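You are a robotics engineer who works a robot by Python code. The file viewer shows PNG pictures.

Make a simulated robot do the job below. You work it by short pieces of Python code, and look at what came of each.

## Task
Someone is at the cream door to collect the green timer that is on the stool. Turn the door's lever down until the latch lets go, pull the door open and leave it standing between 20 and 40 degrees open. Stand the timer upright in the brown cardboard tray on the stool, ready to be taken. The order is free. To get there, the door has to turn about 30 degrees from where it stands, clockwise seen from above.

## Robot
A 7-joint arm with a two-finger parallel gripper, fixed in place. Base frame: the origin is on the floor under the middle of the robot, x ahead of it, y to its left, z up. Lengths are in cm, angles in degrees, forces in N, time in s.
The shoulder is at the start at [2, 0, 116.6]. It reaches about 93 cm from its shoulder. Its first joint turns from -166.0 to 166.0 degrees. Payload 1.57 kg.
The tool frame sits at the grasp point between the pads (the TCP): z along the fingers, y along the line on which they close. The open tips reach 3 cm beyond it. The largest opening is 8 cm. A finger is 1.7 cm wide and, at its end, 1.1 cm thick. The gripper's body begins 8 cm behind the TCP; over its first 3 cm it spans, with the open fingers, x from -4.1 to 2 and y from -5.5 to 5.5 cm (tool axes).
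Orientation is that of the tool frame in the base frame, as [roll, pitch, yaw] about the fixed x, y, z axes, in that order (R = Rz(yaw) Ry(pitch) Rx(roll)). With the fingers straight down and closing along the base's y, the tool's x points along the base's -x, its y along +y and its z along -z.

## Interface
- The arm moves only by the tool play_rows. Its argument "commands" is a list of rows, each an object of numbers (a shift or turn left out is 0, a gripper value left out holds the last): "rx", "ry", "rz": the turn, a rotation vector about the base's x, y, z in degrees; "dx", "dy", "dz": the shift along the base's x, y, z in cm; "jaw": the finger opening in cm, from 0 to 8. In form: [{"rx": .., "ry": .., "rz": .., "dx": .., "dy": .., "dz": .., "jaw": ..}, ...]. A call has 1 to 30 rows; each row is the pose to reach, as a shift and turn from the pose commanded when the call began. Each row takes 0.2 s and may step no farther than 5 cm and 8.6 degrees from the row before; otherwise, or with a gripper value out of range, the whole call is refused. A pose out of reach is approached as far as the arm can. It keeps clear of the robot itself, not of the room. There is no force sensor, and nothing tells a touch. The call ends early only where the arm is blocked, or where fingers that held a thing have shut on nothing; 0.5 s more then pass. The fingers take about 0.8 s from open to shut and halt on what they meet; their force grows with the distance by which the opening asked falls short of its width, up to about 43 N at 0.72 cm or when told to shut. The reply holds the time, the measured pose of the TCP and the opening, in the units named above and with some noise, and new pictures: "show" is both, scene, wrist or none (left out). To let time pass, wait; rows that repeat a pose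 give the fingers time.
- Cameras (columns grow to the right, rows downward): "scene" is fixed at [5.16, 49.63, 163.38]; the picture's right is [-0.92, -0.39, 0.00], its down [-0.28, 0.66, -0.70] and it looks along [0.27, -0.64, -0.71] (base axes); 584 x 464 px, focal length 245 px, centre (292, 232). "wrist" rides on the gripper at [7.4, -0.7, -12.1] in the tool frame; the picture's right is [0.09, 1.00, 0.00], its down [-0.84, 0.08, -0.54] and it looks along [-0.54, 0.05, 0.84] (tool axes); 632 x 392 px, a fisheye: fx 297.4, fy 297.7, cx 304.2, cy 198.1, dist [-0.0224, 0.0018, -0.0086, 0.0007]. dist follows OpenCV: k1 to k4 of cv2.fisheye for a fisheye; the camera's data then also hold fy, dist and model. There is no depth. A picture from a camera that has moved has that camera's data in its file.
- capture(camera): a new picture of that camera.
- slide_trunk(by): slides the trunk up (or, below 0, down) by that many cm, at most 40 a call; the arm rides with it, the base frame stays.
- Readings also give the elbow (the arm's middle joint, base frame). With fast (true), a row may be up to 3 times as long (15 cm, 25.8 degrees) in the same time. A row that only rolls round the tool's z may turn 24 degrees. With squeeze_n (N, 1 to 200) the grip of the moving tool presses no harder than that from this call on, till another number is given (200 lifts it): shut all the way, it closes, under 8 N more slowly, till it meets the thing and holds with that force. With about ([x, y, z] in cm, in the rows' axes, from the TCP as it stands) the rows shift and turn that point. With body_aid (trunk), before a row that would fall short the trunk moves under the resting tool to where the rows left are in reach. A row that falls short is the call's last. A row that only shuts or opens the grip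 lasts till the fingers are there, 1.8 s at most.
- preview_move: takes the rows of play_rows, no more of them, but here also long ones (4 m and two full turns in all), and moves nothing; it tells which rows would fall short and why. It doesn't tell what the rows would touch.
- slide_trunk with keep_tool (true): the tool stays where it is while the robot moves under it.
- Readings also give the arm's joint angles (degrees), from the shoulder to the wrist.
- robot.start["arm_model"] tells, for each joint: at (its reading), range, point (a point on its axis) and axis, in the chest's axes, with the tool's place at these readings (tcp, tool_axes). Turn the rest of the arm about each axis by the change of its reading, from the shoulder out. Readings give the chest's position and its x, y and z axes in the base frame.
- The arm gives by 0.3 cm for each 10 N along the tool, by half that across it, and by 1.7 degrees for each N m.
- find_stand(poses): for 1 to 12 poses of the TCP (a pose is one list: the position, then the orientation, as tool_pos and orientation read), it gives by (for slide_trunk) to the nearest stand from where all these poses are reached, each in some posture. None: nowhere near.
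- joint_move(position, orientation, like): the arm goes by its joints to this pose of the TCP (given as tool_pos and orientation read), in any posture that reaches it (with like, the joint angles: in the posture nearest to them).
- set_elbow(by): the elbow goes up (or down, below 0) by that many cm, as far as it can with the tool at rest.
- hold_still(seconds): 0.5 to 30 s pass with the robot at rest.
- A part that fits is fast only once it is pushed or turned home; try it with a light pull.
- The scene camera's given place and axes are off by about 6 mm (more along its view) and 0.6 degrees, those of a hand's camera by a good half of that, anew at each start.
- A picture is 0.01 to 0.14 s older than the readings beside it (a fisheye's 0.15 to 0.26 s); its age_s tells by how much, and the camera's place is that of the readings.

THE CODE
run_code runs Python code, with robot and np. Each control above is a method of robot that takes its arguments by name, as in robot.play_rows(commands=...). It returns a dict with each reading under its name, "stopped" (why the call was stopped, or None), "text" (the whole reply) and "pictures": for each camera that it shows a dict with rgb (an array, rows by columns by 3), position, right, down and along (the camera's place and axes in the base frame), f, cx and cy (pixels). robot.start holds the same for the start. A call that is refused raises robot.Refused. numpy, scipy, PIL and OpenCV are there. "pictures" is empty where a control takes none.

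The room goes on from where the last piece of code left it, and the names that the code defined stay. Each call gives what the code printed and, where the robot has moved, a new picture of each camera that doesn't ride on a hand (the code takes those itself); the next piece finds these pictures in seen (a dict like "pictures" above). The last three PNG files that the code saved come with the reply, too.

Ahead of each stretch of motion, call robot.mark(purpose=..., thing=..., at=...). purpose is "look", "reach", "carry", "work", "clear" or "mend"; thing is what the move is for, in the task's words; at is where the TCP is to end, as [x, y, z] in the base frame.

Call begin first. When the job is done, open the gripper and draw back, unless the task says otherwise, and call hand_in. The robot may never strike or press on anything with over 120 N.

Request:
begin()

```text
The code runs in /workdir/runs/start0.
time_s: 0.0
tool_pos: [36.88, -12.72, 122.81]
orientation: [-180.0, 0.1, 180.0]
finger_gap: 7.98
joint angles: [14.4, 0.6, -5.7, 107.2, 0.1, 72.2, -20.2]
elbow: [5.63, -1.26, 152.26]
trunk travel left (down, up): [-34.6, 13.4]
chest position: [0.02, -0.01, 116.61]
chest axes: [[1.0, 0.0, 0.0], [0.0, 1.0, 0.0], [0.0, 0.0, 1.0]]
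at 0 s; pictures: scene
```

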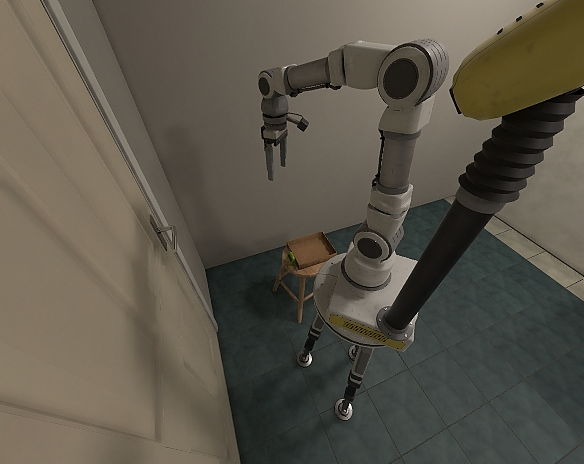

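```python
from PIL import Image
import cv2, json
print({k:v for k,v in robot.start.items() if k not in('pictures',)})
s=robot.capture(camera='scene'); w=robot.capture(camera='wrist')
ps=s['pictures']['scene']; pw=w['pictures']['wrist']
print({k:v for k,v in ps.items() if k!='rgb'}); print({k:v for k,v in pw.items() if k!='rgb'})
Image.fromarray(ps['rgb']).resize((1752,1392),Image.LANCZOS).save('s.png')
Image.fromarray(pw['rgb']).resize((1264,784),Image.LANCZOS).save('w.png')
```

```text
{'stopped': None, 'text': 'time_s: 0.0\ntool_pos: [36.88, -12.72, 122.81]\norientation: [-180.0, 0.1, 180.0]\nfinger_gap: 7.98\njoint angles: [14.4, 0.6, -5.7, 107.2, 0.1, 72.2, -20.2]\nelbow: [5.63, -1.26, 152.26]\ntrunk travel left (down, up): [-34.6, 13.4]\nchest position: [0.02, -0.01, 116.61]\nchest axes: [[1.0, 0.0, 0.0], [0.0, 1.0, 0.0], [0.0, 0.0, 1.0]]', 'time_s': 0.0, 'tool_pos': [36.88, -12.72, 122.81], 'orientation': [-180.0, 0.1, 180.0], 'finger_gap': 7.98, 'joint angles': [14.4, 0.6, -5.7, 107.2, 0.1, 72.2, -20.2], 'elbow': [5.63, -1.26, 152.26], 'trunk travel left (down, up)': [-34.6, 13.4], 'chest position': [0.02, -0.01, 116.61], 'chest axes': [[1.0, 0.0, 0.0], [0.0, 1.0, 0.0], [0.0, 0.0, 1.0]], 'arm_model': {'at': [14.41, 0.6, -5.74, 107.19, 0.06, 72.22, -20.17], 'range': [[-164.0, 164.0], [-84.0, 118.0], [-147.0, 147.0], [2.0, 147.0], [-164.0, 164.0], [-115.0, 115.0], [-172.0, 172.0]], 'point': [[2.0, 0.0, -14.0], [2.0, 0.0, 0.0], [2.11, -0.03, 10.8], [5.57, -1.27, 35.96], [16.28, -5.2, 35.9], [36.95, -12.79, 28.84], [36.95, -12.79, 21.84]], 'axis': [[0.0, 0.0, -1.0], [0.2489, 0.9685, 0.0], [0.0101, -0.0026, 0.9999], [0.3445, 0.9388, -0.001], [0.8938, -0.3283, -0.3054], [0.3448, 0.9387, 0.0], [0.0, 0.0, -1.0]], 'slides': [False, False, False, False, False, False, False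], 'tcp': [36.95, -12.79, 6.34], 'tool_axes': [[-1.0, 0.0, 0.0], [0.0, 1.0, 0.0], [0.0, 0.0, -1.0]]}}
{'position': array([  5.16,  49.63, 163.38]), 'right': array([-0.9196, -0.3928,  0.    ]), 'down': array([-0.2806,  0.657 , -0.6998]), 'along': array([ 0.2749, -0.6435, -0.7144]), 'f': 244.7, 'cx': 292.0, 'cy': 232.0, 'age_s': 0.035}
{'position': array([ 29.61, -13.59, 134.94]), 'right': array([-0.0924,  0.9957,  0.0012]), 'down': array([0.8361, 0.0769, 0.5431]), 'along': array([ 0.5407,  0.0512, -0.8397]), 'f': 297.4, 'cx': 304.2, 'cy': 198.1, 'fy': 297.7, 'dist': array([-0.0224,  0.0018, -0.0086,  0.0007]), 'model': 'fisheye', 'age_s': 0.196}
at 0 s; pictures: s.png, w.png
```

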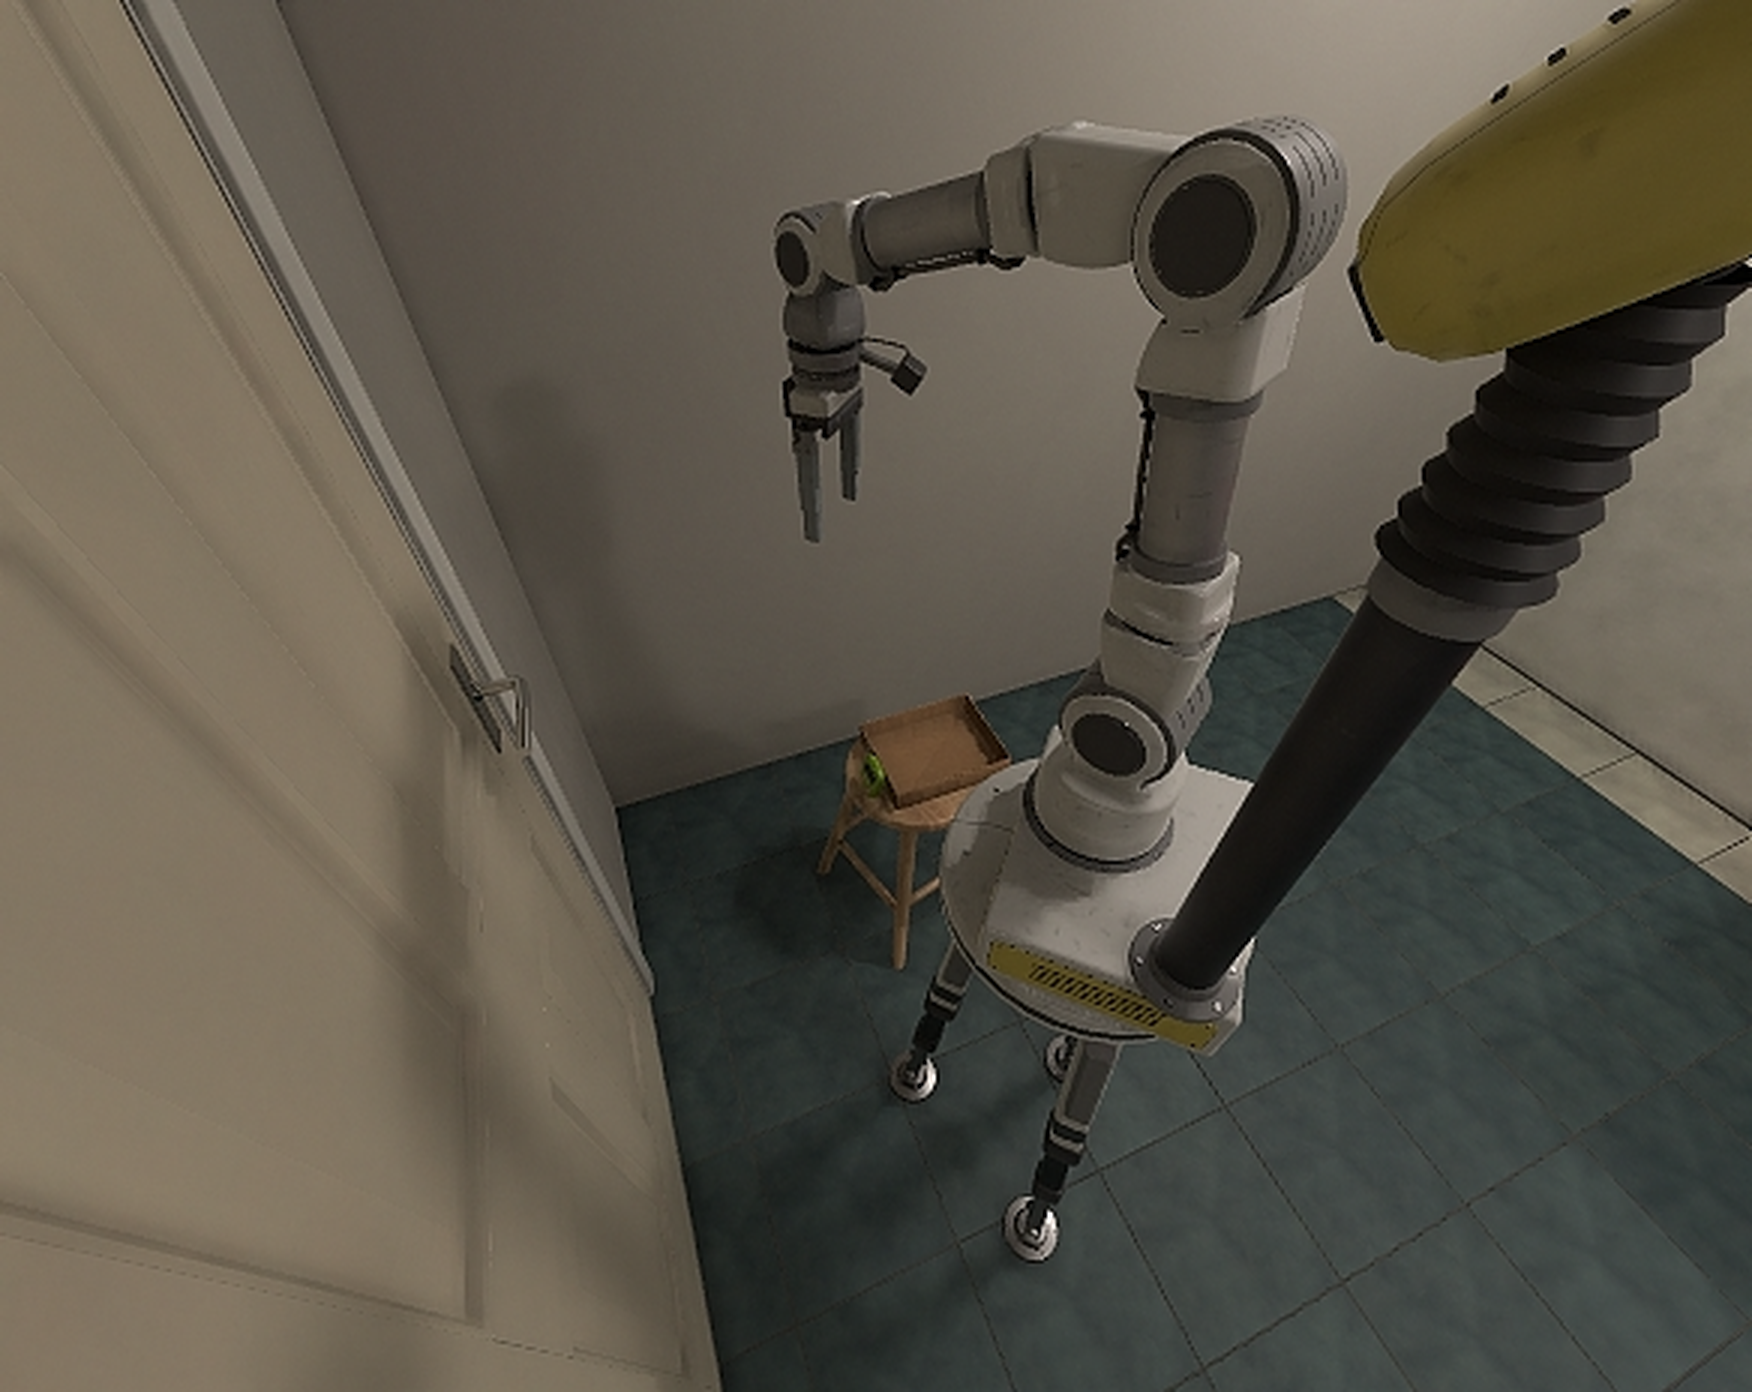

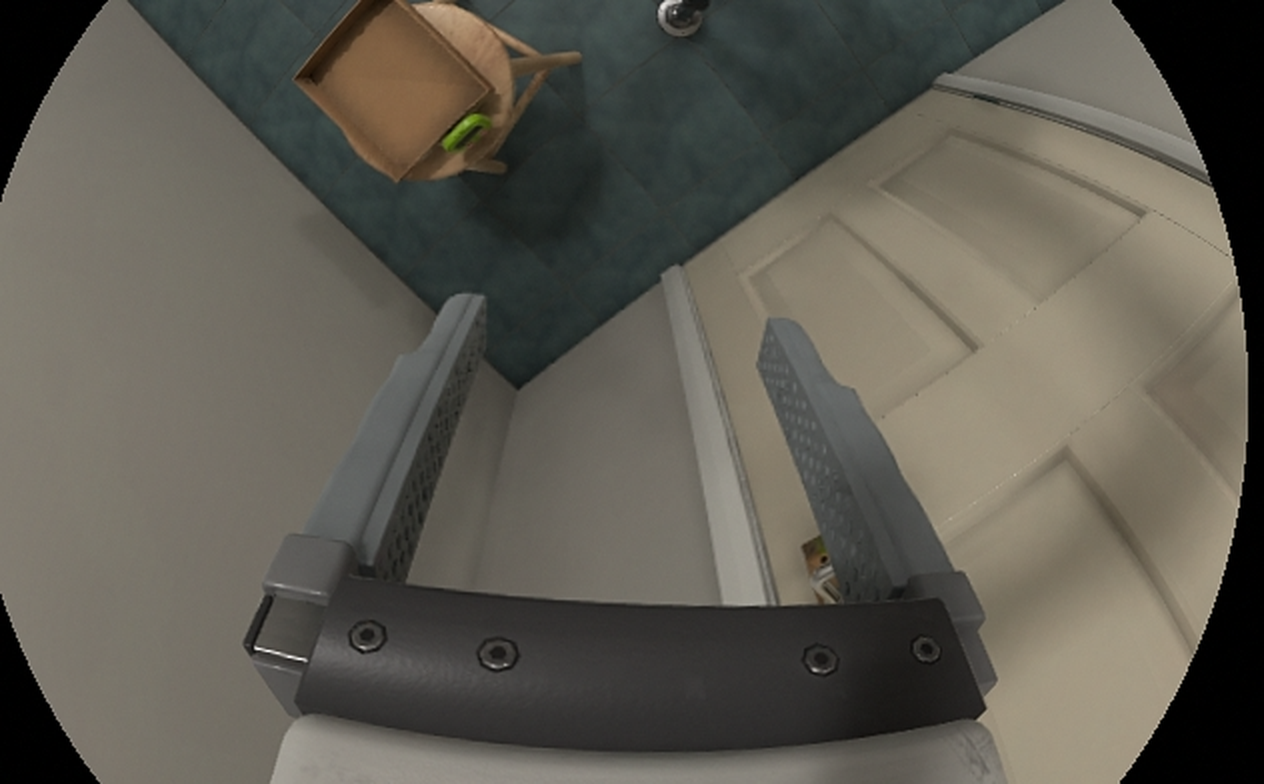

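```python
from scipy.spatial.transform import Rotation as Rot
np.set_printoptions(precision=2,suppress=True)
def ray(p,u,v):
    if p.get('model')=='fisheye':
        K=np.array([[p['f'],0,p['cx']],[0,p['fy'],p['cy']],[0,0,1.]])
        xd=(u-p['cx'])/p['f']; yd=(v-p['cy'])/p['fy']; td=np.hypot(xd,yd); k=p['dist']; t=td
        for _ in range(30):
            t=td/(1+k[0]*t**2+k[1]*t**4+k[2]*t**6+k[3]*t**8)
        c=np.array([xd/max(td,1e-9)*np.sin(t),yd/max(td,1e-9)*np.sin(t),np.cos(t)])
    else:
        c=np.array([(u-p['cx'])/p['f'],(v-p['cy'])/p['f'],1.])
    d=c[0]*p['right']+c[1]*p['down']+c[2]*p['along']
    return np.array(p['position'],float),d/np.linalg.norm(d)
def proj(p,X):
    X=np.array(X,float)-p['position']; c=np.array([X@p['right'],X@p['down'],X@p['along']])
    if p.get('model')=='fisheye':
        r=np.hypot(c[0],c[1]); t=np.arctan2(r,c[2]); k=p['dist']; td=t*(1+k[0]*t**2+k[1]*t**4+k[2]*t**6+k[3]*t**8)
        return np.array([p['cx']+p['f']*td*c[0]/r,p['cy']+p['fy']*td*c[1]/r])
    return np.array([p['cx']+p['f']*c[0]/c[2],p['cy']+p['f']*c[1]/c[2]])
def onz(p,u,v,z):
    o,d=ray(p,u,v); return o+d*(z-o[2])/d[2]
def onplane(p,u,v,P,n):
    o,d=ray(p,u,v); return o+d*((P-o)@n)/(d@n)
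def tri(*obs):
    A=np.zeros((3,3));b=np.zeros(3);R=[]
    for p,u,v in obs:
        o,d=ray(p,u,v);M=np.eye(3)-np.outer(d,d);A+=M;b+=M@o;R.append((o,M))
    X=np.linalg.solve(A,b);return X,[round(float(np.linalg.norm(M@(X-o))),2) for o,M in R]
def crop(p,box,sc,name,gain=1.0,grid=10):
    im=Image.fromarray(np.clip(p['rgb']*gain,0,255).astype(np.uint8)).crop(box)
    im=np.array(im.resize((im.width*sc,im.height*sc),Image.BICUBIC))
    for x in range((box[0]//grid+1)*grid,box[2],grid):
        X=int((x-box[0]+.5)*sc); cv2.line(im,(X,0),(X,8),(255,255,0),1); cv2.putText(im,str(x),(X-12,20),0,0.4,(255,255,0),1)
    for y in range((box[1]//grid+1)*grid,box[3],grid):
        Y=int((y-box[1]+.5)*sc); cv2.line(im,(0,Y),(8,Y),(255,255,0),1); cv2.putText(im,str(y),(10,Y+4),0,0.4,(255,255,0),1)
    Image.fromarray(im).save(name)
ps0,pw0=ps,pw
for u,v in [(653,995),(721,1390),(617,808),(1330,597)]: print('s',onz(ps,u/3-.33,v/3-.33,0))
for u,v in [(683,265),(935,88),(520,388),(1060,2),(130,2)]: print('w',onz(pw,u/2-.25,v/2-.25,0))
crop(ps,(135,195,205,270),14,'a.png',1.5)
crop(ps,(265,220,350,300),12,'b.png',1.5)
crop(pw,(135,0,300,105),7,'c.png',1.3)
```

```text
s [77.41  7.59  0.  ]
s [29.57 56.78  0.  ]
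s [116.34 -31.05   0.  ]
s [ -61.97 -207.78    0.  ]
w [77.22  8.95  0.  ]
w [21.07 64.79  0.  ]
w [115.92 -29.5    0.  ]
w [-18.56 102.34   0.  ]
w [   0.21 -148.16    0.  ]
at 0 s; pictures: a.png, b.png, c.png
```

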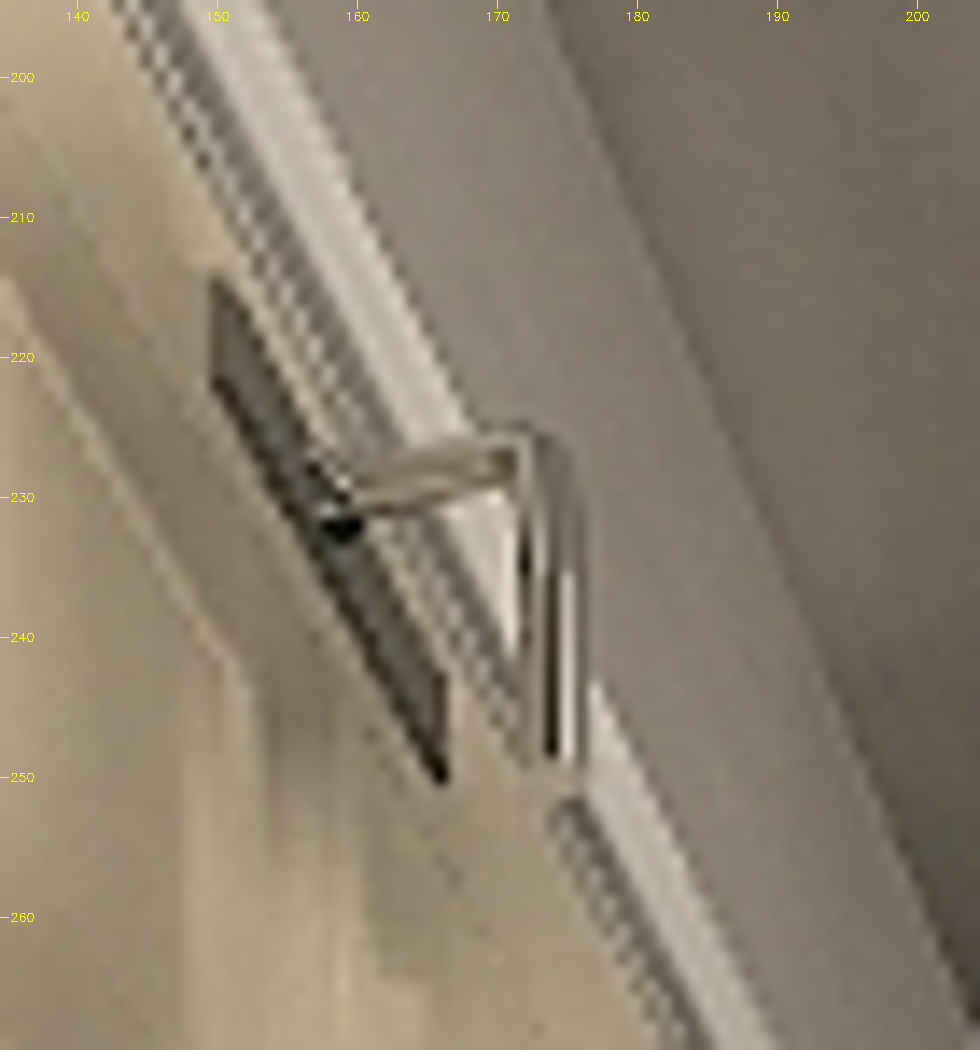

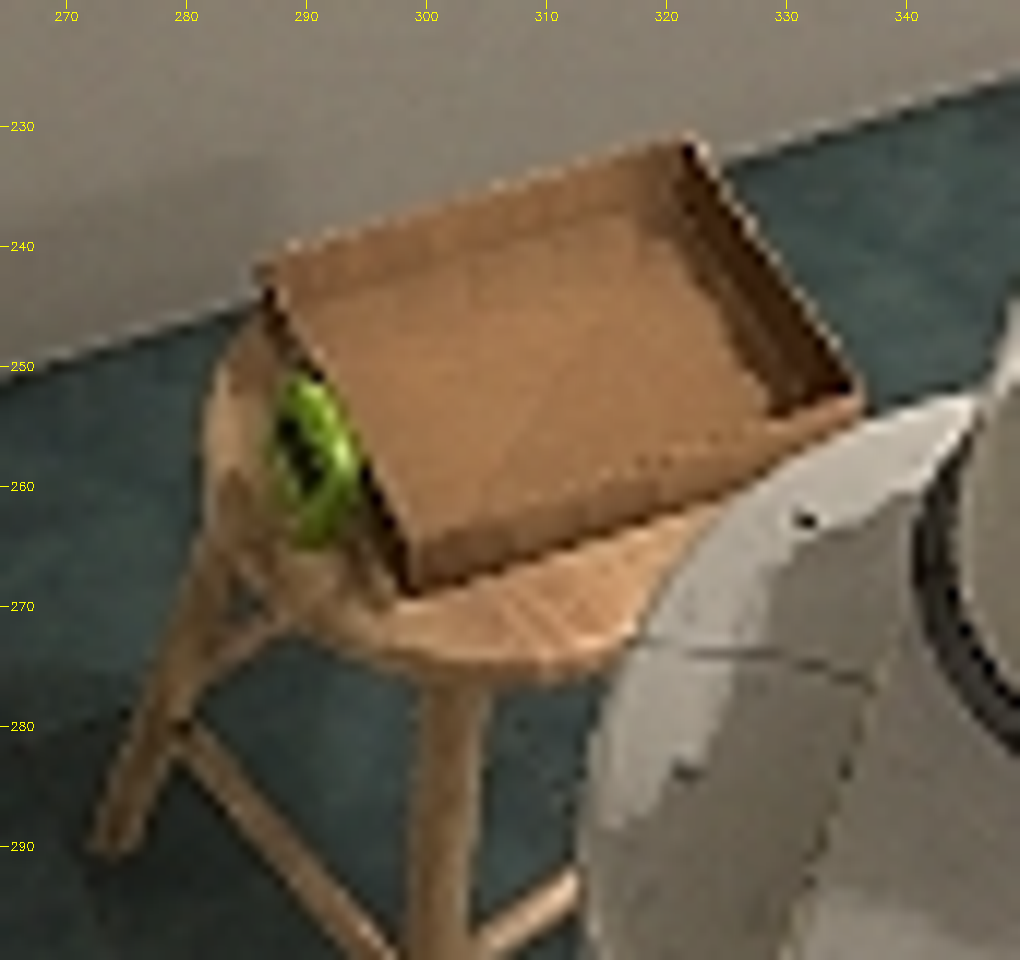

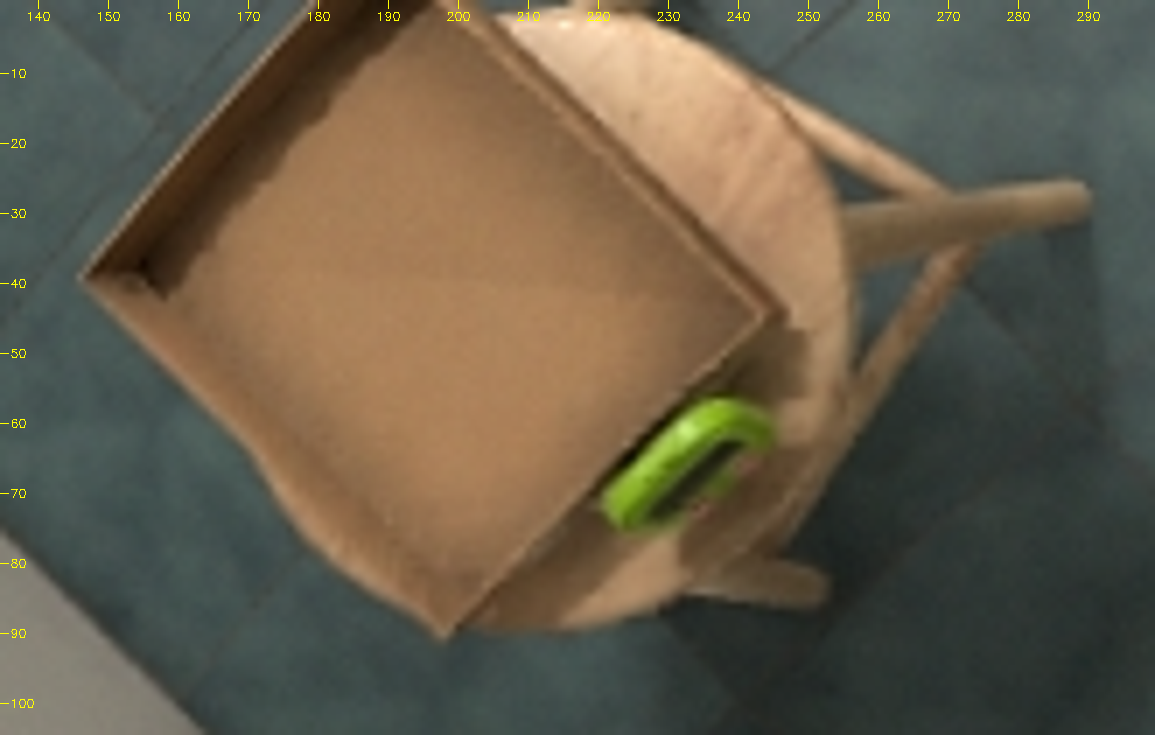

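```python
print('tray far',tri((ps,322,231),(pw,146.3,39)))
print('tray c2',tri((ps,286,241.8),(pw,198,90.5)))
print('tray c3',tri((ps,299,264.8),(pw,243.5,44.5)))
print('tray c3 bottom',tri((ps,298.7,269),(pw,247,44)))
print('timer',tri((ps,291.5,255),(pw,230,64)))
print('leg',tri((ps,299.5,321),(pw,289,28)))
crop(pw,(380,250,450,310),14,'a.png',1.5)
crop(pw,(440,10,620,130),6,'b.png',1.3)
crop(pw,(310,110,410,310),6,'c.png',1.3)
```

```text
tray far (array([ 31.71, -61.57,  49.17]), [0.41, 0.41])
tray c2 (array([ 49.28, -43.79,  49.19]), [0.1, 0.1])
tray c3 (array([ 35.04, -30.09,  49.58]), [0.18, 0.18])
tray c3 bottom (array([ 35.06, -29.78,  45.89]), [0.23, 0.23])
timer (array([ 40.76, -33.07,  52.34]), [0.05, 0.05])
leg (array([ 29.66, -20.05,   1.07]), [0.28, 0.28])
at 0 s; pictures: a.png, b.png, c.png
```

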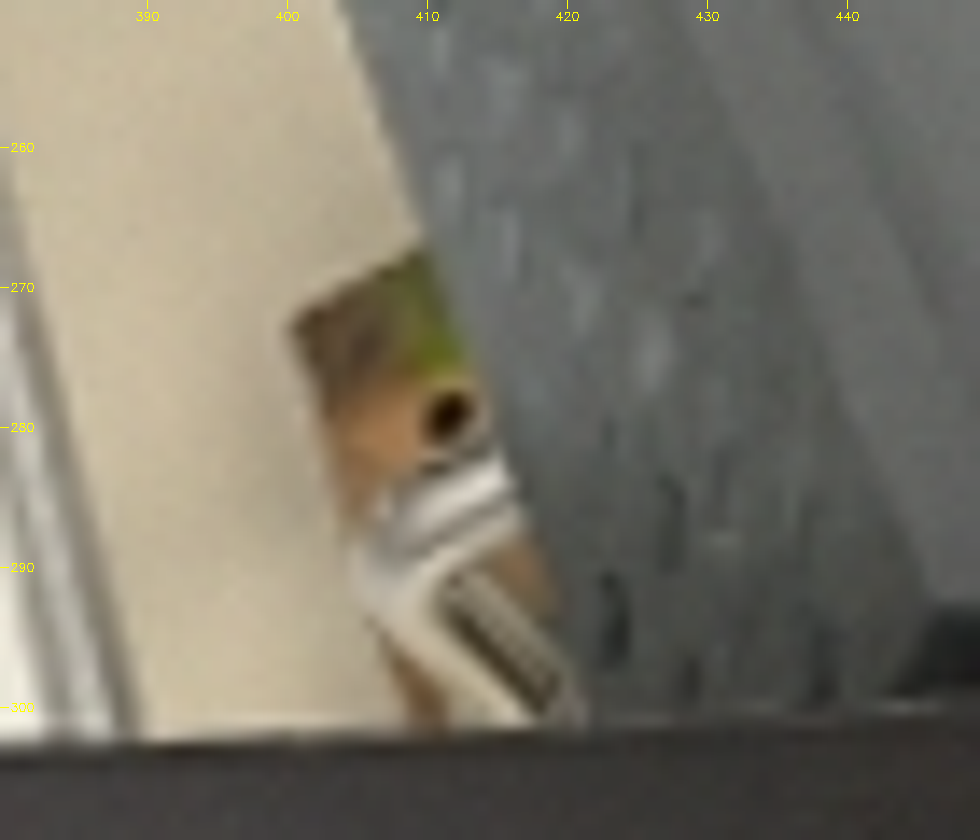

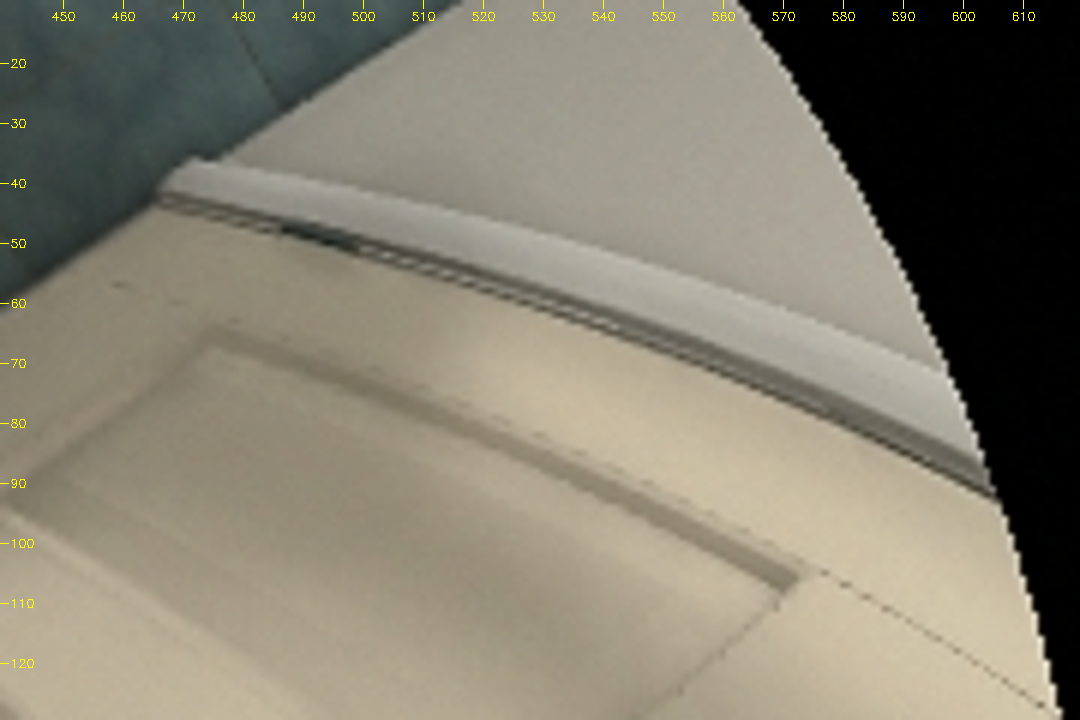

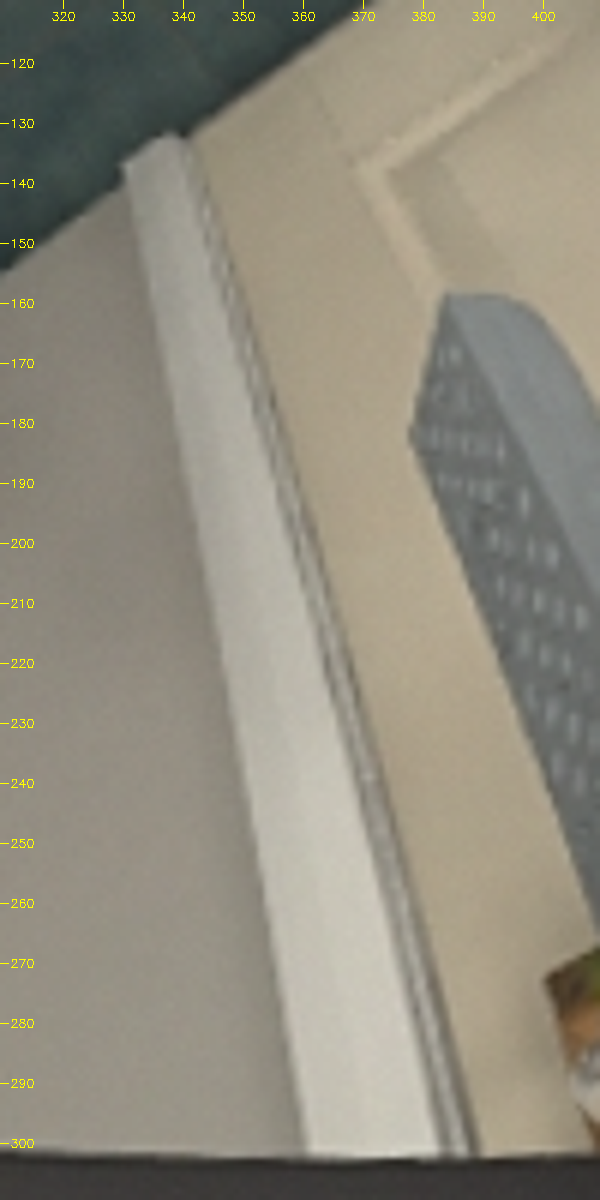

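```python
print('plate bottom latch corner',tri((ps,166.5,243.3),(pw,400,272.5)))
print('lever elbow',tri((ps,173,227.5),(pw,408.5,290.5)))
nd=np.array([-1,-1,0])/2**.5
for c in (84,85,86):
    P=np.array([c,0,0.])
    print(c,[onplane(ps,u,v,P,nd) for u,v in [(149.7,214),(149.5,222),(166.5,243.3),(166.3,251),(158.5,231)]])
    print(' hinge',onplane(pw,487,47.5,P,nd),onplane(pw,499,50.5,P,nd),onplane(pw,604,92,P,nd))
    print(' latch edge',onplane(pw,389,300,P,nd),onplane(pw,342,134,P,nd))
for u,v in [(220.5,71),(226,75),(238,56.5),(245,61),(223,70),(238,58.5)]: print(onz(pw,u,v,52.5))
```

```text
plate bottom latch corner (array([73.59, 11.15, 93.43]), [0.2, 0.2])
lever elbow (array([ 68.67,   9.1 , 102.26]), [0.1, 0.1])
84 [array([ 71.26,  12.74, 110.6 ]), array([ 68.29,  15.71, 110.7 ]), array([71.73, 12.27, 95.62]), array([68.46, 15.54, 96.31]), array([ 70.85,  13.15, 103.29])]
 hinge [20.93 63.07 20.77] [20.93 63.07 30.12] [21.53 62.47 86.86]
 latch edge [75.86  8.14 98.92] [75.69  8.31  6.65]
85 [array([ 73.52,  11.48, 108.8 ]), array([ 70.45,  14.55, 108.9 ]), array([74.01, 10.99, 93.3 ]), array([70.63, 14.37, 94.01]), array([ 73.09,  11.91, 101.23])]
 hinge [20.8  64.2  19.09] [20.8  64.2  28.58] [21.41 63.59 86.15]
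 latch edge [76.55  8.45 98.39] [76.37  8.63  4.76]
86 [array([ 75.79,  10.21, 106.99]), array([ 72.61,  13.39, 107.1 ]), array([76.29,  9.71, 90.98]), array([72.79, 13.21, 91.72]), array([75.34, 10.66, 99.17])]
 hinge [20.67 65.33 17.41] [20.67 65.33 27.04] [21.29 64.71 85.44]
 latch edge [77.23  8.77 97.86] [77.05  8.95  2.88]
[ 42.76 -35.76  52.5 ]
[ 43.92 -34.12  52.5 ]
[ 38.49 -30.84  52.5 ]
[ 39.74 -28.81  52.5 ]
[ 42.46 -35.03  52.5 ]
[ 39.07 -30.82  52.5 ]
at 0 s; pictures: none, as the robot has not moved
```

```python
def Rz(a): return Rot.from_euler('z',a,degrees=True).as_matrix()
def Rax(ax,a): ax=np.array(ax,float); return Rot.from_rotvec(ax/np.linalg.norm(ax)*np.radians(a)).as_matrix()
def rpy(R): return Rot.from_matrix(R).as_euler('xyz',degrees=True)
def Rof(o): return Rot.from_euler('xyz',o,degrees=True).as_matrix()
def pose(p,R): return [float(x) for x in list(p)+list(rpy(R))]
R0=np.diag([-1.,1,-1])
Rt=Rz(-51.5)@R0
H=np.array([20.7,64.3,0]); E=np.array([68.67,9.1,102.26]); nin=np.array([1,1,0])/2**.5; ul=np.array([-1,1,0])/2**.5
def doorpose(th,phi,tilt,r=8,flip=False):
    # fingers down, closing along door normal, tilt: fingers lean toward the door
    R=Rz(-45+(180 if flip else 0))@R0
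    R=Rax(ul,-tilt)@R
    Rl=Rax(nin,-phi); p=E+Rl@(ul*r); R=Rl@R
    Rd=Rz(-th); return H+Rd@(p-H),Rd@R
p,R=doorpose(0,40,35); print(p,R)
tp=[pose([41,-32.7,53],Rt),pose([34,-44,53.5],Rt)]
print(robot.find_stand(poses=tp)['text'])
for tilt in (20,35,50,65,90):
    dp=[pose(*doorpose(th,phi,tilt)) for th,phi in [(0,0),(0,45),(5,45),(10,0),(20,0),(30,0)]]
    print(tilt,robot.find_stand(poses=dp)['text'],'|',robot.find_stand(poses=dp+tp)['text'])
for u,v in [(313,290),(320,320),(350,343),(330,258),(417,320)]: print(onz(ps,u,v,98))
```

```text
[64.34 13.43 97.12] [[-0.54  0.32  0.78]
 [ 0.54  0.84  0.03]
 [-0.64  0.44 -0.63]]
by: -30.0
20 by: -10.0 | by: -20.0
35 by: -20.0 | by: -20.0
50 by: -30.0 | by: -30.0
65 by: -30.0 | by: -30.0
90 by: None | by: None
[14.78 10.9  98.  ]
[ 9.81 19.03 98.  ]
[ 0.7  21.84 98.  ]
[13.64 -2.98 98.  ]
[-14.86   8.49  98.  ]
at 0 s; pictures: scene
```

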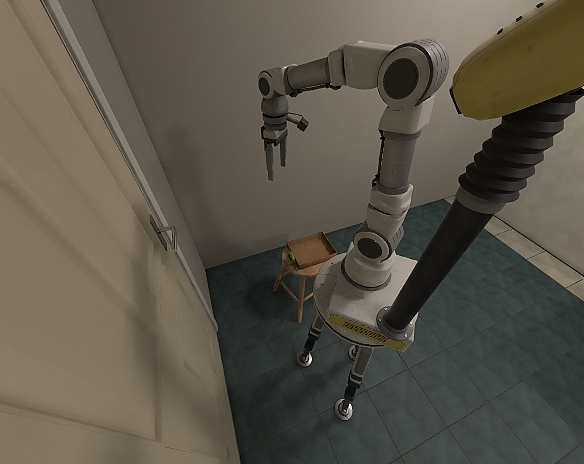

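```python
am=robot.start['arm_model']; q0=np.array(am['at']); rng=np.array(am['range'])
from scipy.optimize import least_squares
def fk(q,cz,allp=False):
    R=np.eye(3);t=np.zeros(3);pts=[]
    for i in range(7):
        a=np.array(am['axis'][i]);p=np.array(am['point'][i]);Ri=Rax(a,q[i]-q0[i])
        pts.append(R@p+t+[0,0,cz])
        t=t+R@(p-Ri@p);R=R@Ri
    P=R@np.array(am['tcp'])+t+[0,0,cz];RR=R@np.array(am['tool_axes']).T
    return (P,RR,pts) if allp else (P,RR)
def ik(p,R,cz,qi):
    def f(q):
        P,RR=fk(q,cz);return np.r_[P-p,Rot.from_matrix(RR@R.T).as_rotvec()*30,(q-qi)*0.002]
    r=least_squares(f,np.clip(qi,rng[:,0]+.1,rng[:,1]-.1),bounds=(rng[:,0],rng[:,1]));return r.x,np.linalg.norm(r.fun[:6])
for dz in (-20,-25,-30):
    cz=116.6+dz; q=q0.copy(); print('trunk',dz)
    for p in ([41,-32.7,68],[41,-32.7,53],[34,-44,53.5]):
        q,e=ik(np.array(p),Rt,cz,q); print('  t',q.round(0),round(e,2))
    for tilt in (25,35,45):
        q=q0.copy()
        for th,phi in [(0,0),(0,45),(10,0),(30,0)]:
            q,e=ik(*doorpose(th,phi,tilt),cz,q); print('  ',tilt,th,phi,q.round(0),round(e,2),fk(q,cz,1)[2][3].round(0))
```

```text
trunk -20
  t [ 31.  51. -13.  98.  18.  34.  -2.] 0.0
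  t [34. 70. -8. 88. 20. 23. -4.] 0.0
  t [ 48.  73.  -8.  80.  17.  29. -14.] 0.0
   25 0 0 [-10.  30.  -3.  72.  19.  59.  46.] 0.0 [ 23.   4. 126.]
   25 0 45 [-56.  35. -50.  99.   2.  12.  55.] 0.0 [ 17.  17. 125.]
   25 10 0 [-39.  16. -43.  98.  32.  53.  39.] 0.0 [ 13.   6. 131.]
   25 30 0 [-14. -25. -14. 134.   1.  47.  74.] 0.0 [-10.  -4. 131.]
   35 0 0 [-6. 26.  1. 82. 29. 48. 36.] 0.0 [ 21.   2. 128.]
   35 0 45 [-45.  28. -36. 105.  22.  -1.  28.] 0.0 [ 17.  12. 127.]
   35 10 0 [-34.  11. -37. 106.  40.  43.  29.] 0.0 [ 11.   3. 131.]
   35 30 0 [ -2. -30.  -7. 140.  14.  37.  60.] 0.0 [-13.  -1. 130.]
   45 0 0 [ 1. 23.  6. 90. 43. 38. 22.] 0.0 [ 19.   0. 128.]
   45 0 45 [ -4.  23.  10. 110.  23. -14.  11.] 0.0 [ 19.   2. 128.]
   45 10 0 [  8.   7.   7. 113.  50.  32.  17.] 0.0 [  9.  -1. 132.]
   45 30 0 [ 20. -33.   3. 147.  45.  34.  28.] 0.0 [-14.   6. 129.]
trunk -25
  t [ 29.  45. -14.  98.  16.  39.  -1.] 0.0
  t [33. 63. -9. 92. 19. 26. -3.] 0.0
  t [ 48.  66.  -9.  84.  16.  31. -14.] 0.0
   25 0 0 [-10.  30.  -3.  64.  18.  67.  49.] 0.0 [ 22.   3. 121.]
   25 0 45 [-52.  28. -44.  95. -14.  20.  66.] 0.0 [ 16.  14. 122.]
   25 10 0 [-34.  13. -37.  91.  26.  60.  45.] 0.0 [ 12.   4. 126.]
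   25 30 0 [-14. -27. -13. 126.   0.  56.  76.] 0.0 [-11.  -4. 125.]
   35 0 0 [-6. 25.  0. 75. 26. 55. 41.] 0.0 [ 20.   2. 123.]
   35 0 45 [-49.  24. -41. 101.   8.   6.  41.] 0.0 [ 15.  12. 123.]
   35 10 0 [-37.   9. -41. 100.  35.  49.  36.] 0.0 [ 10.   3. 127.]
   35 30 0 [ -6. -32. -10. 133.   7.  45.  68.] 0.0 [-14.  -2. 124.]
   45 0 0 [-1. 21.  5. 84. 38. 44. 29.] 0.0 [ 18.   0. 124.]
   45 0 45 [-13.  19.  -1. 106.  25.  -6.  12.] 0.0 [ 16.   3. 125.]
   45 10 0 [ -5.   4.  -6. 107.  44.  38.  26.] 0.0 [  8.   0. 127.]
   45 30 0 [ 14. -36.  -0. 139.  32.  40.  43.] 0.0 [-16.   4. 123.]
trunk -30
  t [ 28.  39. -16.  98.  14.  45.   1.] 0.0
  t [ 32.  57. -10.  96.  18.  29.  -2.] 0.0
  t [ 47.  59. -10.  87.  16.  35. -14.] 0.0
   25 0 0 [-10.  31.  -2.  53.  17.  76.  52.] 0.0 [ 23.   3. 116.]
   25 0 45 [-38.  21. -24.  90. -31.  29.  75.] 0.0 [ 15.   9. 119.]
   25 10 0 [-20.  11. -20.  83.  19.  66.  52.] 0.0 [ 12.   2. 121.]
   25 30 0 [ -7. -26.  -8. 118.   4.  64.  73.] 0.0 [-11.  -2. 120.]
   35 0 0 [-6. 25.  0. 66. 24. 62. 45.] 0.0 [ 20.   2. 118.]
   35 0 45 [-44.  20. -35.  97. -10.  14.  55.] 0.0 [ 14.   9. 120.]
   35 10 0 [-32.   7. -34.  92.  29.  56.  43.] 0.0 [  9.   2. 122.]
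   35 30 0 [ -7. -32.  -9. 124.   6.  54.  71.] 0.0 [-14.  -3. 119.]
   45 0 0 [-1. 20.  4. 77. 34. 51. 35.] 0.0 [ 18.   1. 119.]
   45 0 45 [-24.  16. -14. 102.  16.   3.  23.] 0.0 [ 14.   5. 120.]
   45 10 0 [-17.   2. -19. 101.  38.  45.  34.] 0.0 [  7.   0. 122.]
   45 30 0 [  7. -36.  -4. 131.  22.  46.  54.] 0.0 [-16.   2. 118.]
at 0 s; pictures: none, as the robot has not moved
```

```python
cmd={'p':np.array(robot.start['tool_pos']),'R':Rof(robot.start['orientation'])}
def sync(r): cmd['p']=np.array(r['tool_pos'],float); cmd['R']=Rof(r['orientation'])
def mkrows(path):
    rows=[]
    for p,R,j in path:
        d=np.array(p)-cmd['p']; rv=np.degrees(Rot.from_matrix(R@cmd['R'].T).as_rotvec())
        row=dict(dx=float(d[0]),dy=float(d[1]),dz=float(d[2]),rx=float(rv[0]),ry=float(rv[1]),rz=float(rv[2]))
        if j is not None: row['jaw']=float(j)
        rows.append(row)
    return rows
def play(path,**k):
    r=robot.play_rows(commands=mkrows(path),**k)
    if r['stopped']: print('STOPPED',r['stopped']); sync(r)
    else: cmd['p']=np.array(path[-1][0],float); cmd['R']=path[-1][1]
    print(r['text']); return r
def ease(s): return s*s*(3-2*s)
def curve(ctrl,R1,n,jaw=None,p0=None,Ra=None):
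    P=[np.array(cmd['p'] if p0 is None else p0,float)]+[np.array(c,float) for c in ctrl]; Ra=cmd['R'] if Ra is None else Ra
    rv=Rot.from_matrix(R1@Ra.T).as_rotvec(); out=[]
    for i in range(1,n+1):
        s=ease(i/n); Q=list(P)
        while len(Q)>1: Q=[a*(1-s)+b*s for a,b in zip(Q,Q[1:])]
        out.append((Q[0],Rot.from_rotvec(rv*s).as_matrix()@Ra,jaw))
    return out
robot.mark(purpose='reach',thing='green timer',at=[41,-32.7,53])
r=robot.slide_trunk(by=-30); print(r['text']); sync(r)
path=curve([[41,-32.7,80],[41,-32.7,62]],Rt,14)
pv=robot.preview_move(commands=mkrows(path)); print(pv['text'])
```

```text
time_s: 4.0
tool_pos: [36.88, -12.76, 93.04]
orientation: [-180.0, 0.1, 180.0]
finger_gap: 7.98
joint angles: [13.6, 0.6, -6.6, 107.0, 0.1, 72.4, -20.2]
elbow: [5.35, -1.31, 122.7]
trunk travel left (down, up): [-4.6, 43.4]
chest position: [-0.02, -0.0, 86.52]
chest axes: [[1.0, 0.0, 0.0], [0.0, 1.0, 0.0], [0.0, 0.0, 1.0]]
every row is in reach
at 4 s; pictures: scene
```

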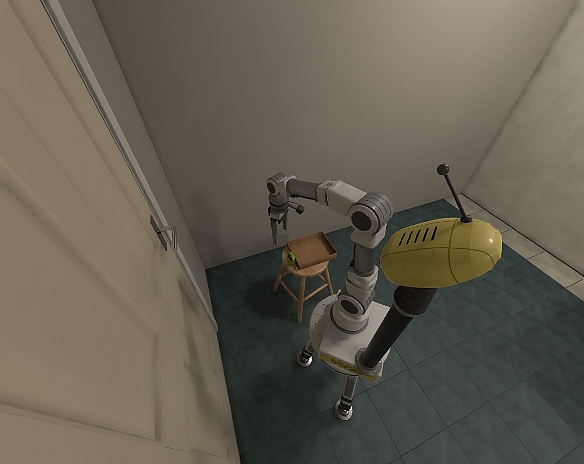

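```python
pw1=robot.capture(camera='wrist')['pictures']['wrist']
Image.fromarray(pw1['rgb']).resize((1264,784),Image.LANCZOS).save('a.png')
r=play(path)
pw2=robot.capture(camera='wrist')['pictures']['wrist']
Image.fromarray(pw2['rgb']).resize((1264,784),Image.LANCZOS).save('w.png')
```

```text
time_s: 7.2
tool_pos: [41.1, -32.48, 61.77]
orientation: [-179.9, -0.4, 128.5]
finger_gap: 7.98
joint angles: [28.3, 46.4, -15.8, 98.0, 18.5, 38.5, -2.6]
elbow: [26.45, -14.04, 108.97]
joints allow a turn about the tool's z of: [210.0, -230.0]
trunk travel left (down, up): [-4.6, 43.4]
chest position: [-0.02, -0.0, 86.57]
chest axes: [[1.0, 0.0, 0.0], [0.0, 1.0, 0.0], [0.0, 0.0, 1.0]]
at 7 s; pictures: scene, a.png, w.png
```

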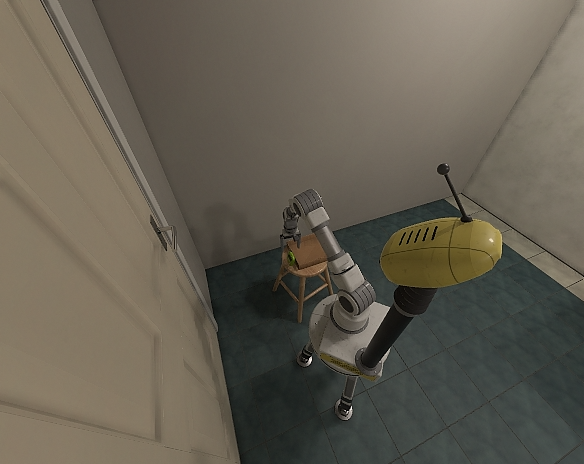

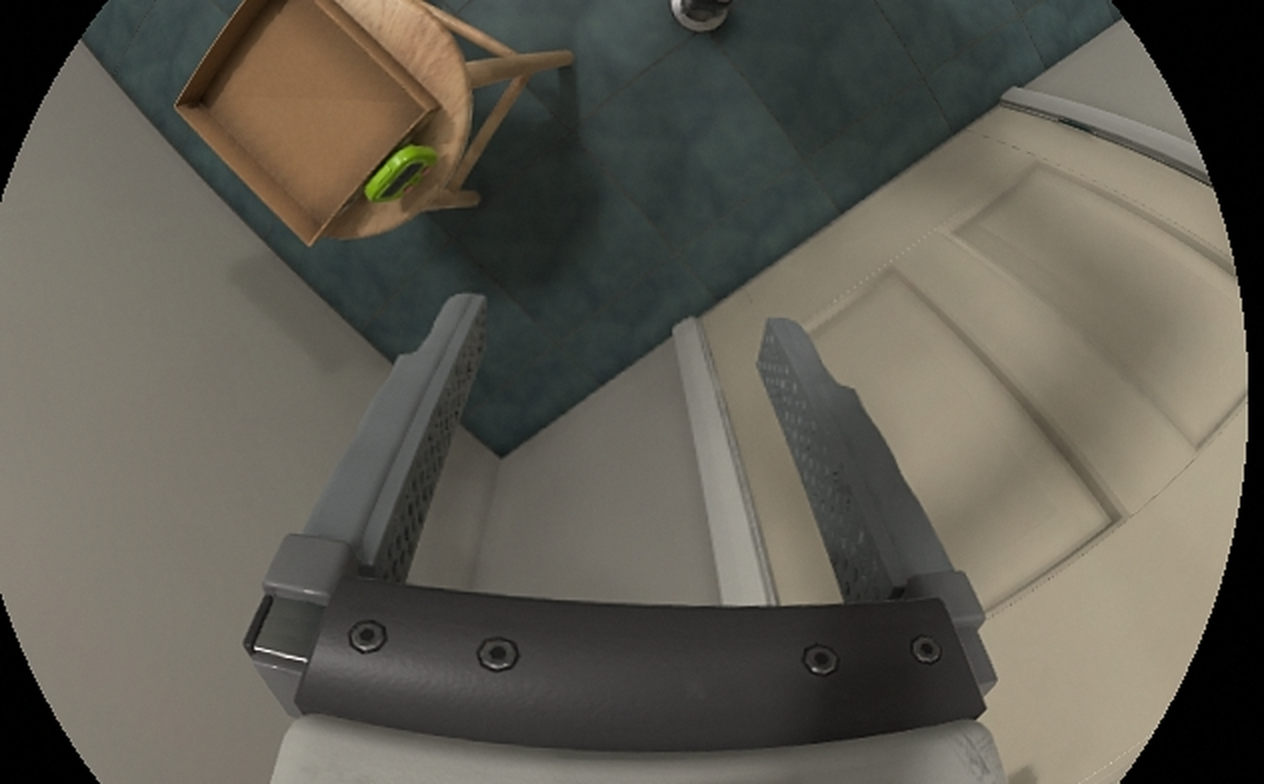

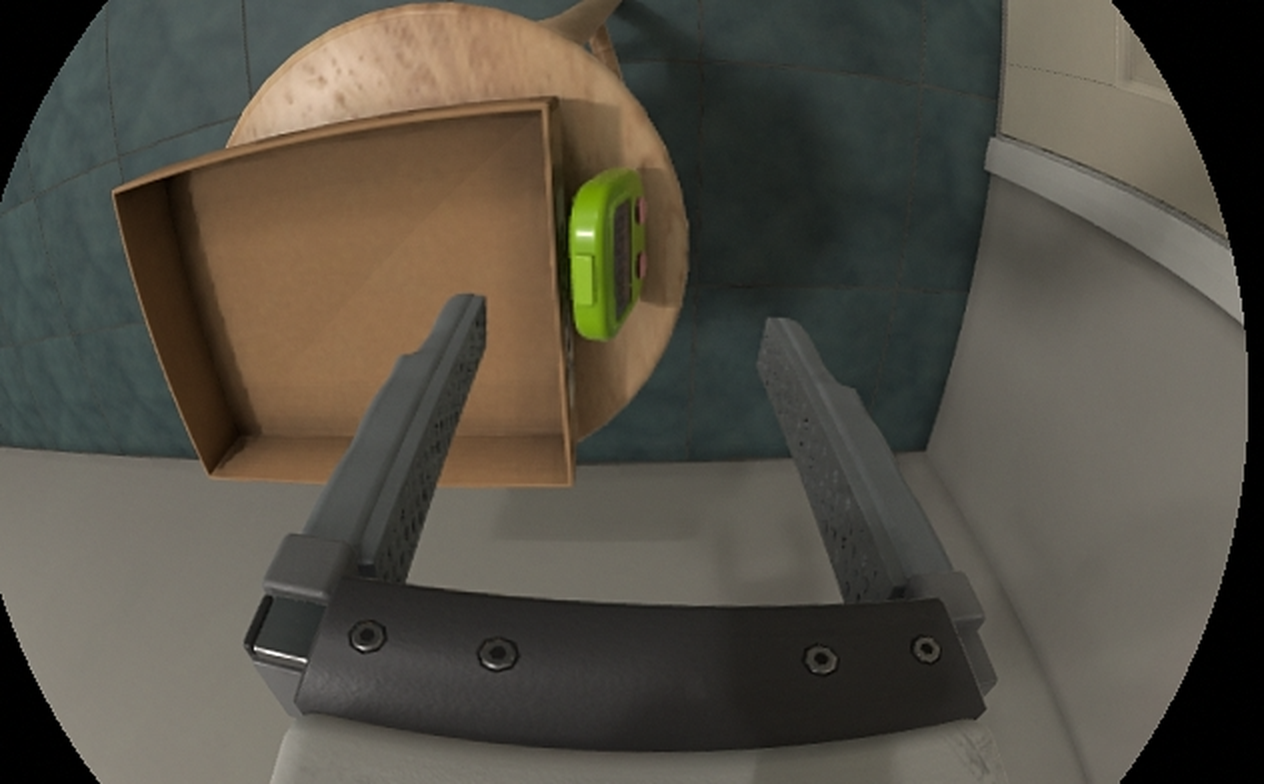

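```python
rr=robot.capture(camera='wrist'); pw2=rr['pictures']['wrist']; print(rr['text']); print(pw2['position'])
crop(pw2,(260,72,345,182),10,'a.png',1.3)
crop(pw1,(170,60,230,115),16,'b.png',1.3)
print('tray c3',tri((pw0,243.5,44.5),(pw1,213.5,54),(pw2,273,52)))
print('tray c2',tri((pw0,198,90.5),(pw1,154.5,122),(pw2,286,242.5)))
print('tray far',tri((pw0,146.3,39),(pw1,87,52),(pw2,104,238)))
```

```text
taken
[ 36.04 -27.31  74.08]
tray c3 (array([ 35.33, -30.54,  47.44]), [0.1, 0.09, 0.05])
tray c2 (array([ 49.  , -43.41,  50.22]), [0.13, 0.2, 0.2])
tray far (array([ 32.  , -60.91,  49.83]), [0.07, 0.18, 0.11])
at 7 s; pictures: a.png, b.png
```

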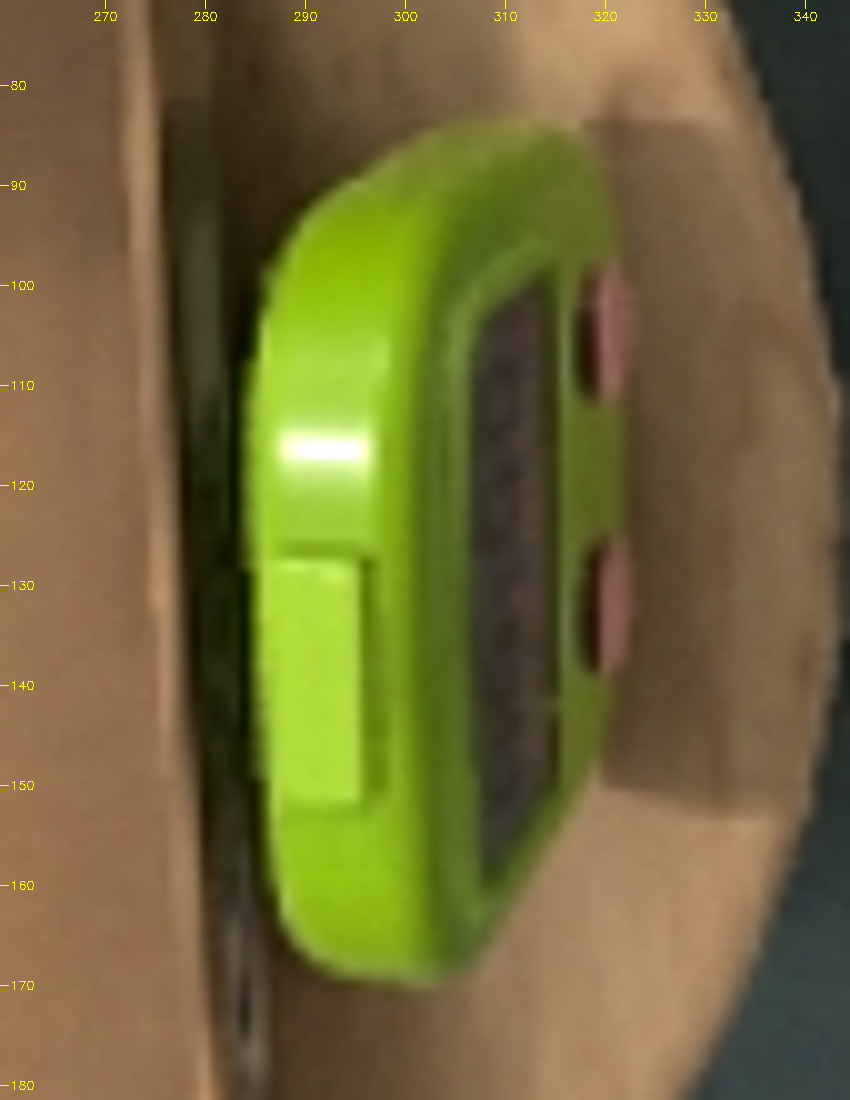

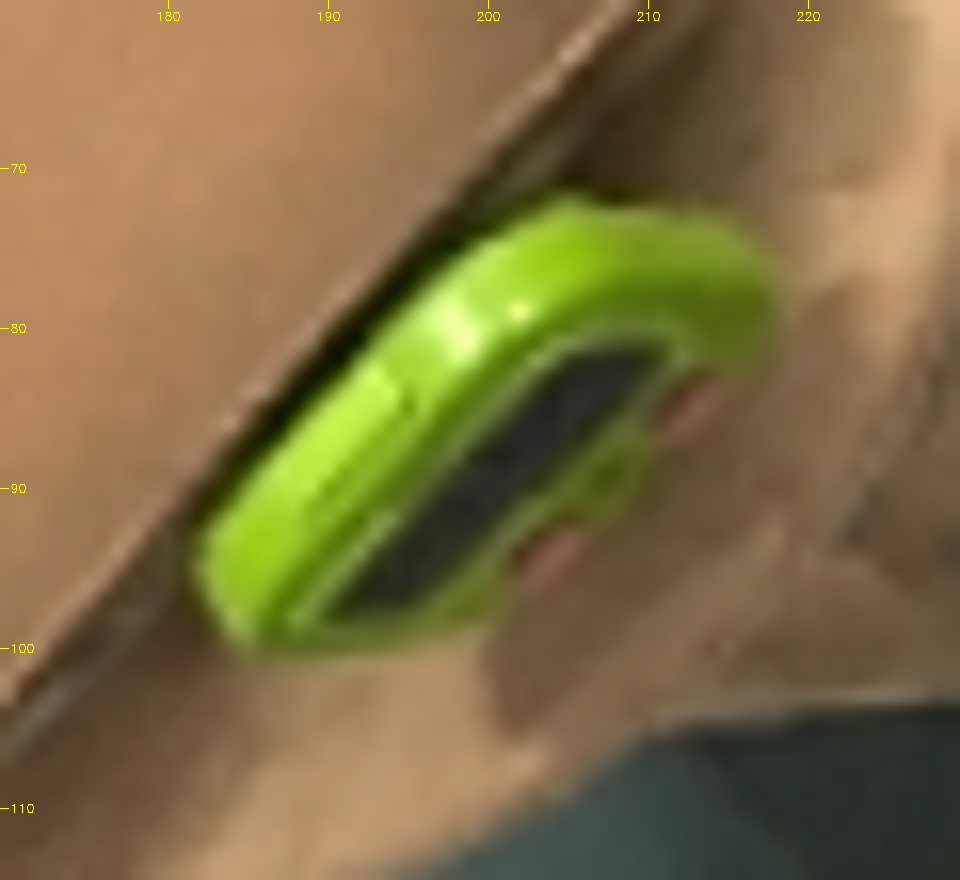

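```python
F={'bar':((291.5,139.5),(190.3,86.3)),'b1':((320.5,104.5),(212.7,85)),'b2':((320.5,132),(204,94.3)),'d_far_top':((307.5,160.5),(189.5,98)),'d_near_bot':((314.5,98.5),(211.7,81)),'d_near_top':((307,104),(205,81.3)),'barc':((296,127),(195,84))}
for k,(a,b) in F.items():
    X,e=tri((pw2,*a),(pw1,*b)); print(k,X,e,'n',round((X[0]+X[1])/2**.5,2),'u',round((X[1]-X[0])/2**.5,2),proj(ps0,X),proj(pw0,X))
acc=np.mean([robot.capture(camera='scene')['pictures']['scene']['rgb'].astype(float) for _ in range(6)],0)
psa=dict(ps0,rgb=acc)
crop(psa,(278,240,308,272),30,'a.png',1.6,5)
acc=np.mean([robot.capture(camera='wrist')['pictures']['wrist']['rgb'].astype(float) for _ in range(4)],0)
pg=dict(pw2,rgb=255*(acc/255)**0.55)
crop(pg,(250,35,350,250),5,'b.png',1.0)
crop(pw1,(195,35,240,75),16,'c.png',1.3)
```

```text
bar [ 41.89 -35.25  48.41] [0.15, 0.15] n 4.69 u -54.55 [291.27 255.96] [225.86  66.1 ]
b1 [ 42.47 -31.73  44.01] [0.08, 0.08] n 7.6 u -52.47 [288.1  264.45] [240.48  66.2 ]
b2 [ 44.77 -33.98  43.39] [0.13, 0.13] n 7.63 u -55.68 [286.17 261.16] [233.55  72.89]
d_far_top [ 44.15 -35.33  49.29] [0.25, 0.25] n 6.24 u -56.2 [287.87 253.8 ] [224.71  73.91]
d_near_bot [ 41.29 -31.48  45.55] [0.08, 0.08] n 6.94 u -51.46 [289.71 263.83] [240.4   63.13]
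d_near_top [ 40.54 -31.72  49.34] [0.01, 0.01] n 6.24 u -51.1 [291.   260.02] [237.07  62.22]
barc [ 41.25 -33.94  49.07] [0.11, 0.11] n 5.17 u -53.17 [291.39 257.19] [229.72  64.33]
at 7 s; pictures: a.png, b.png, c.png
```

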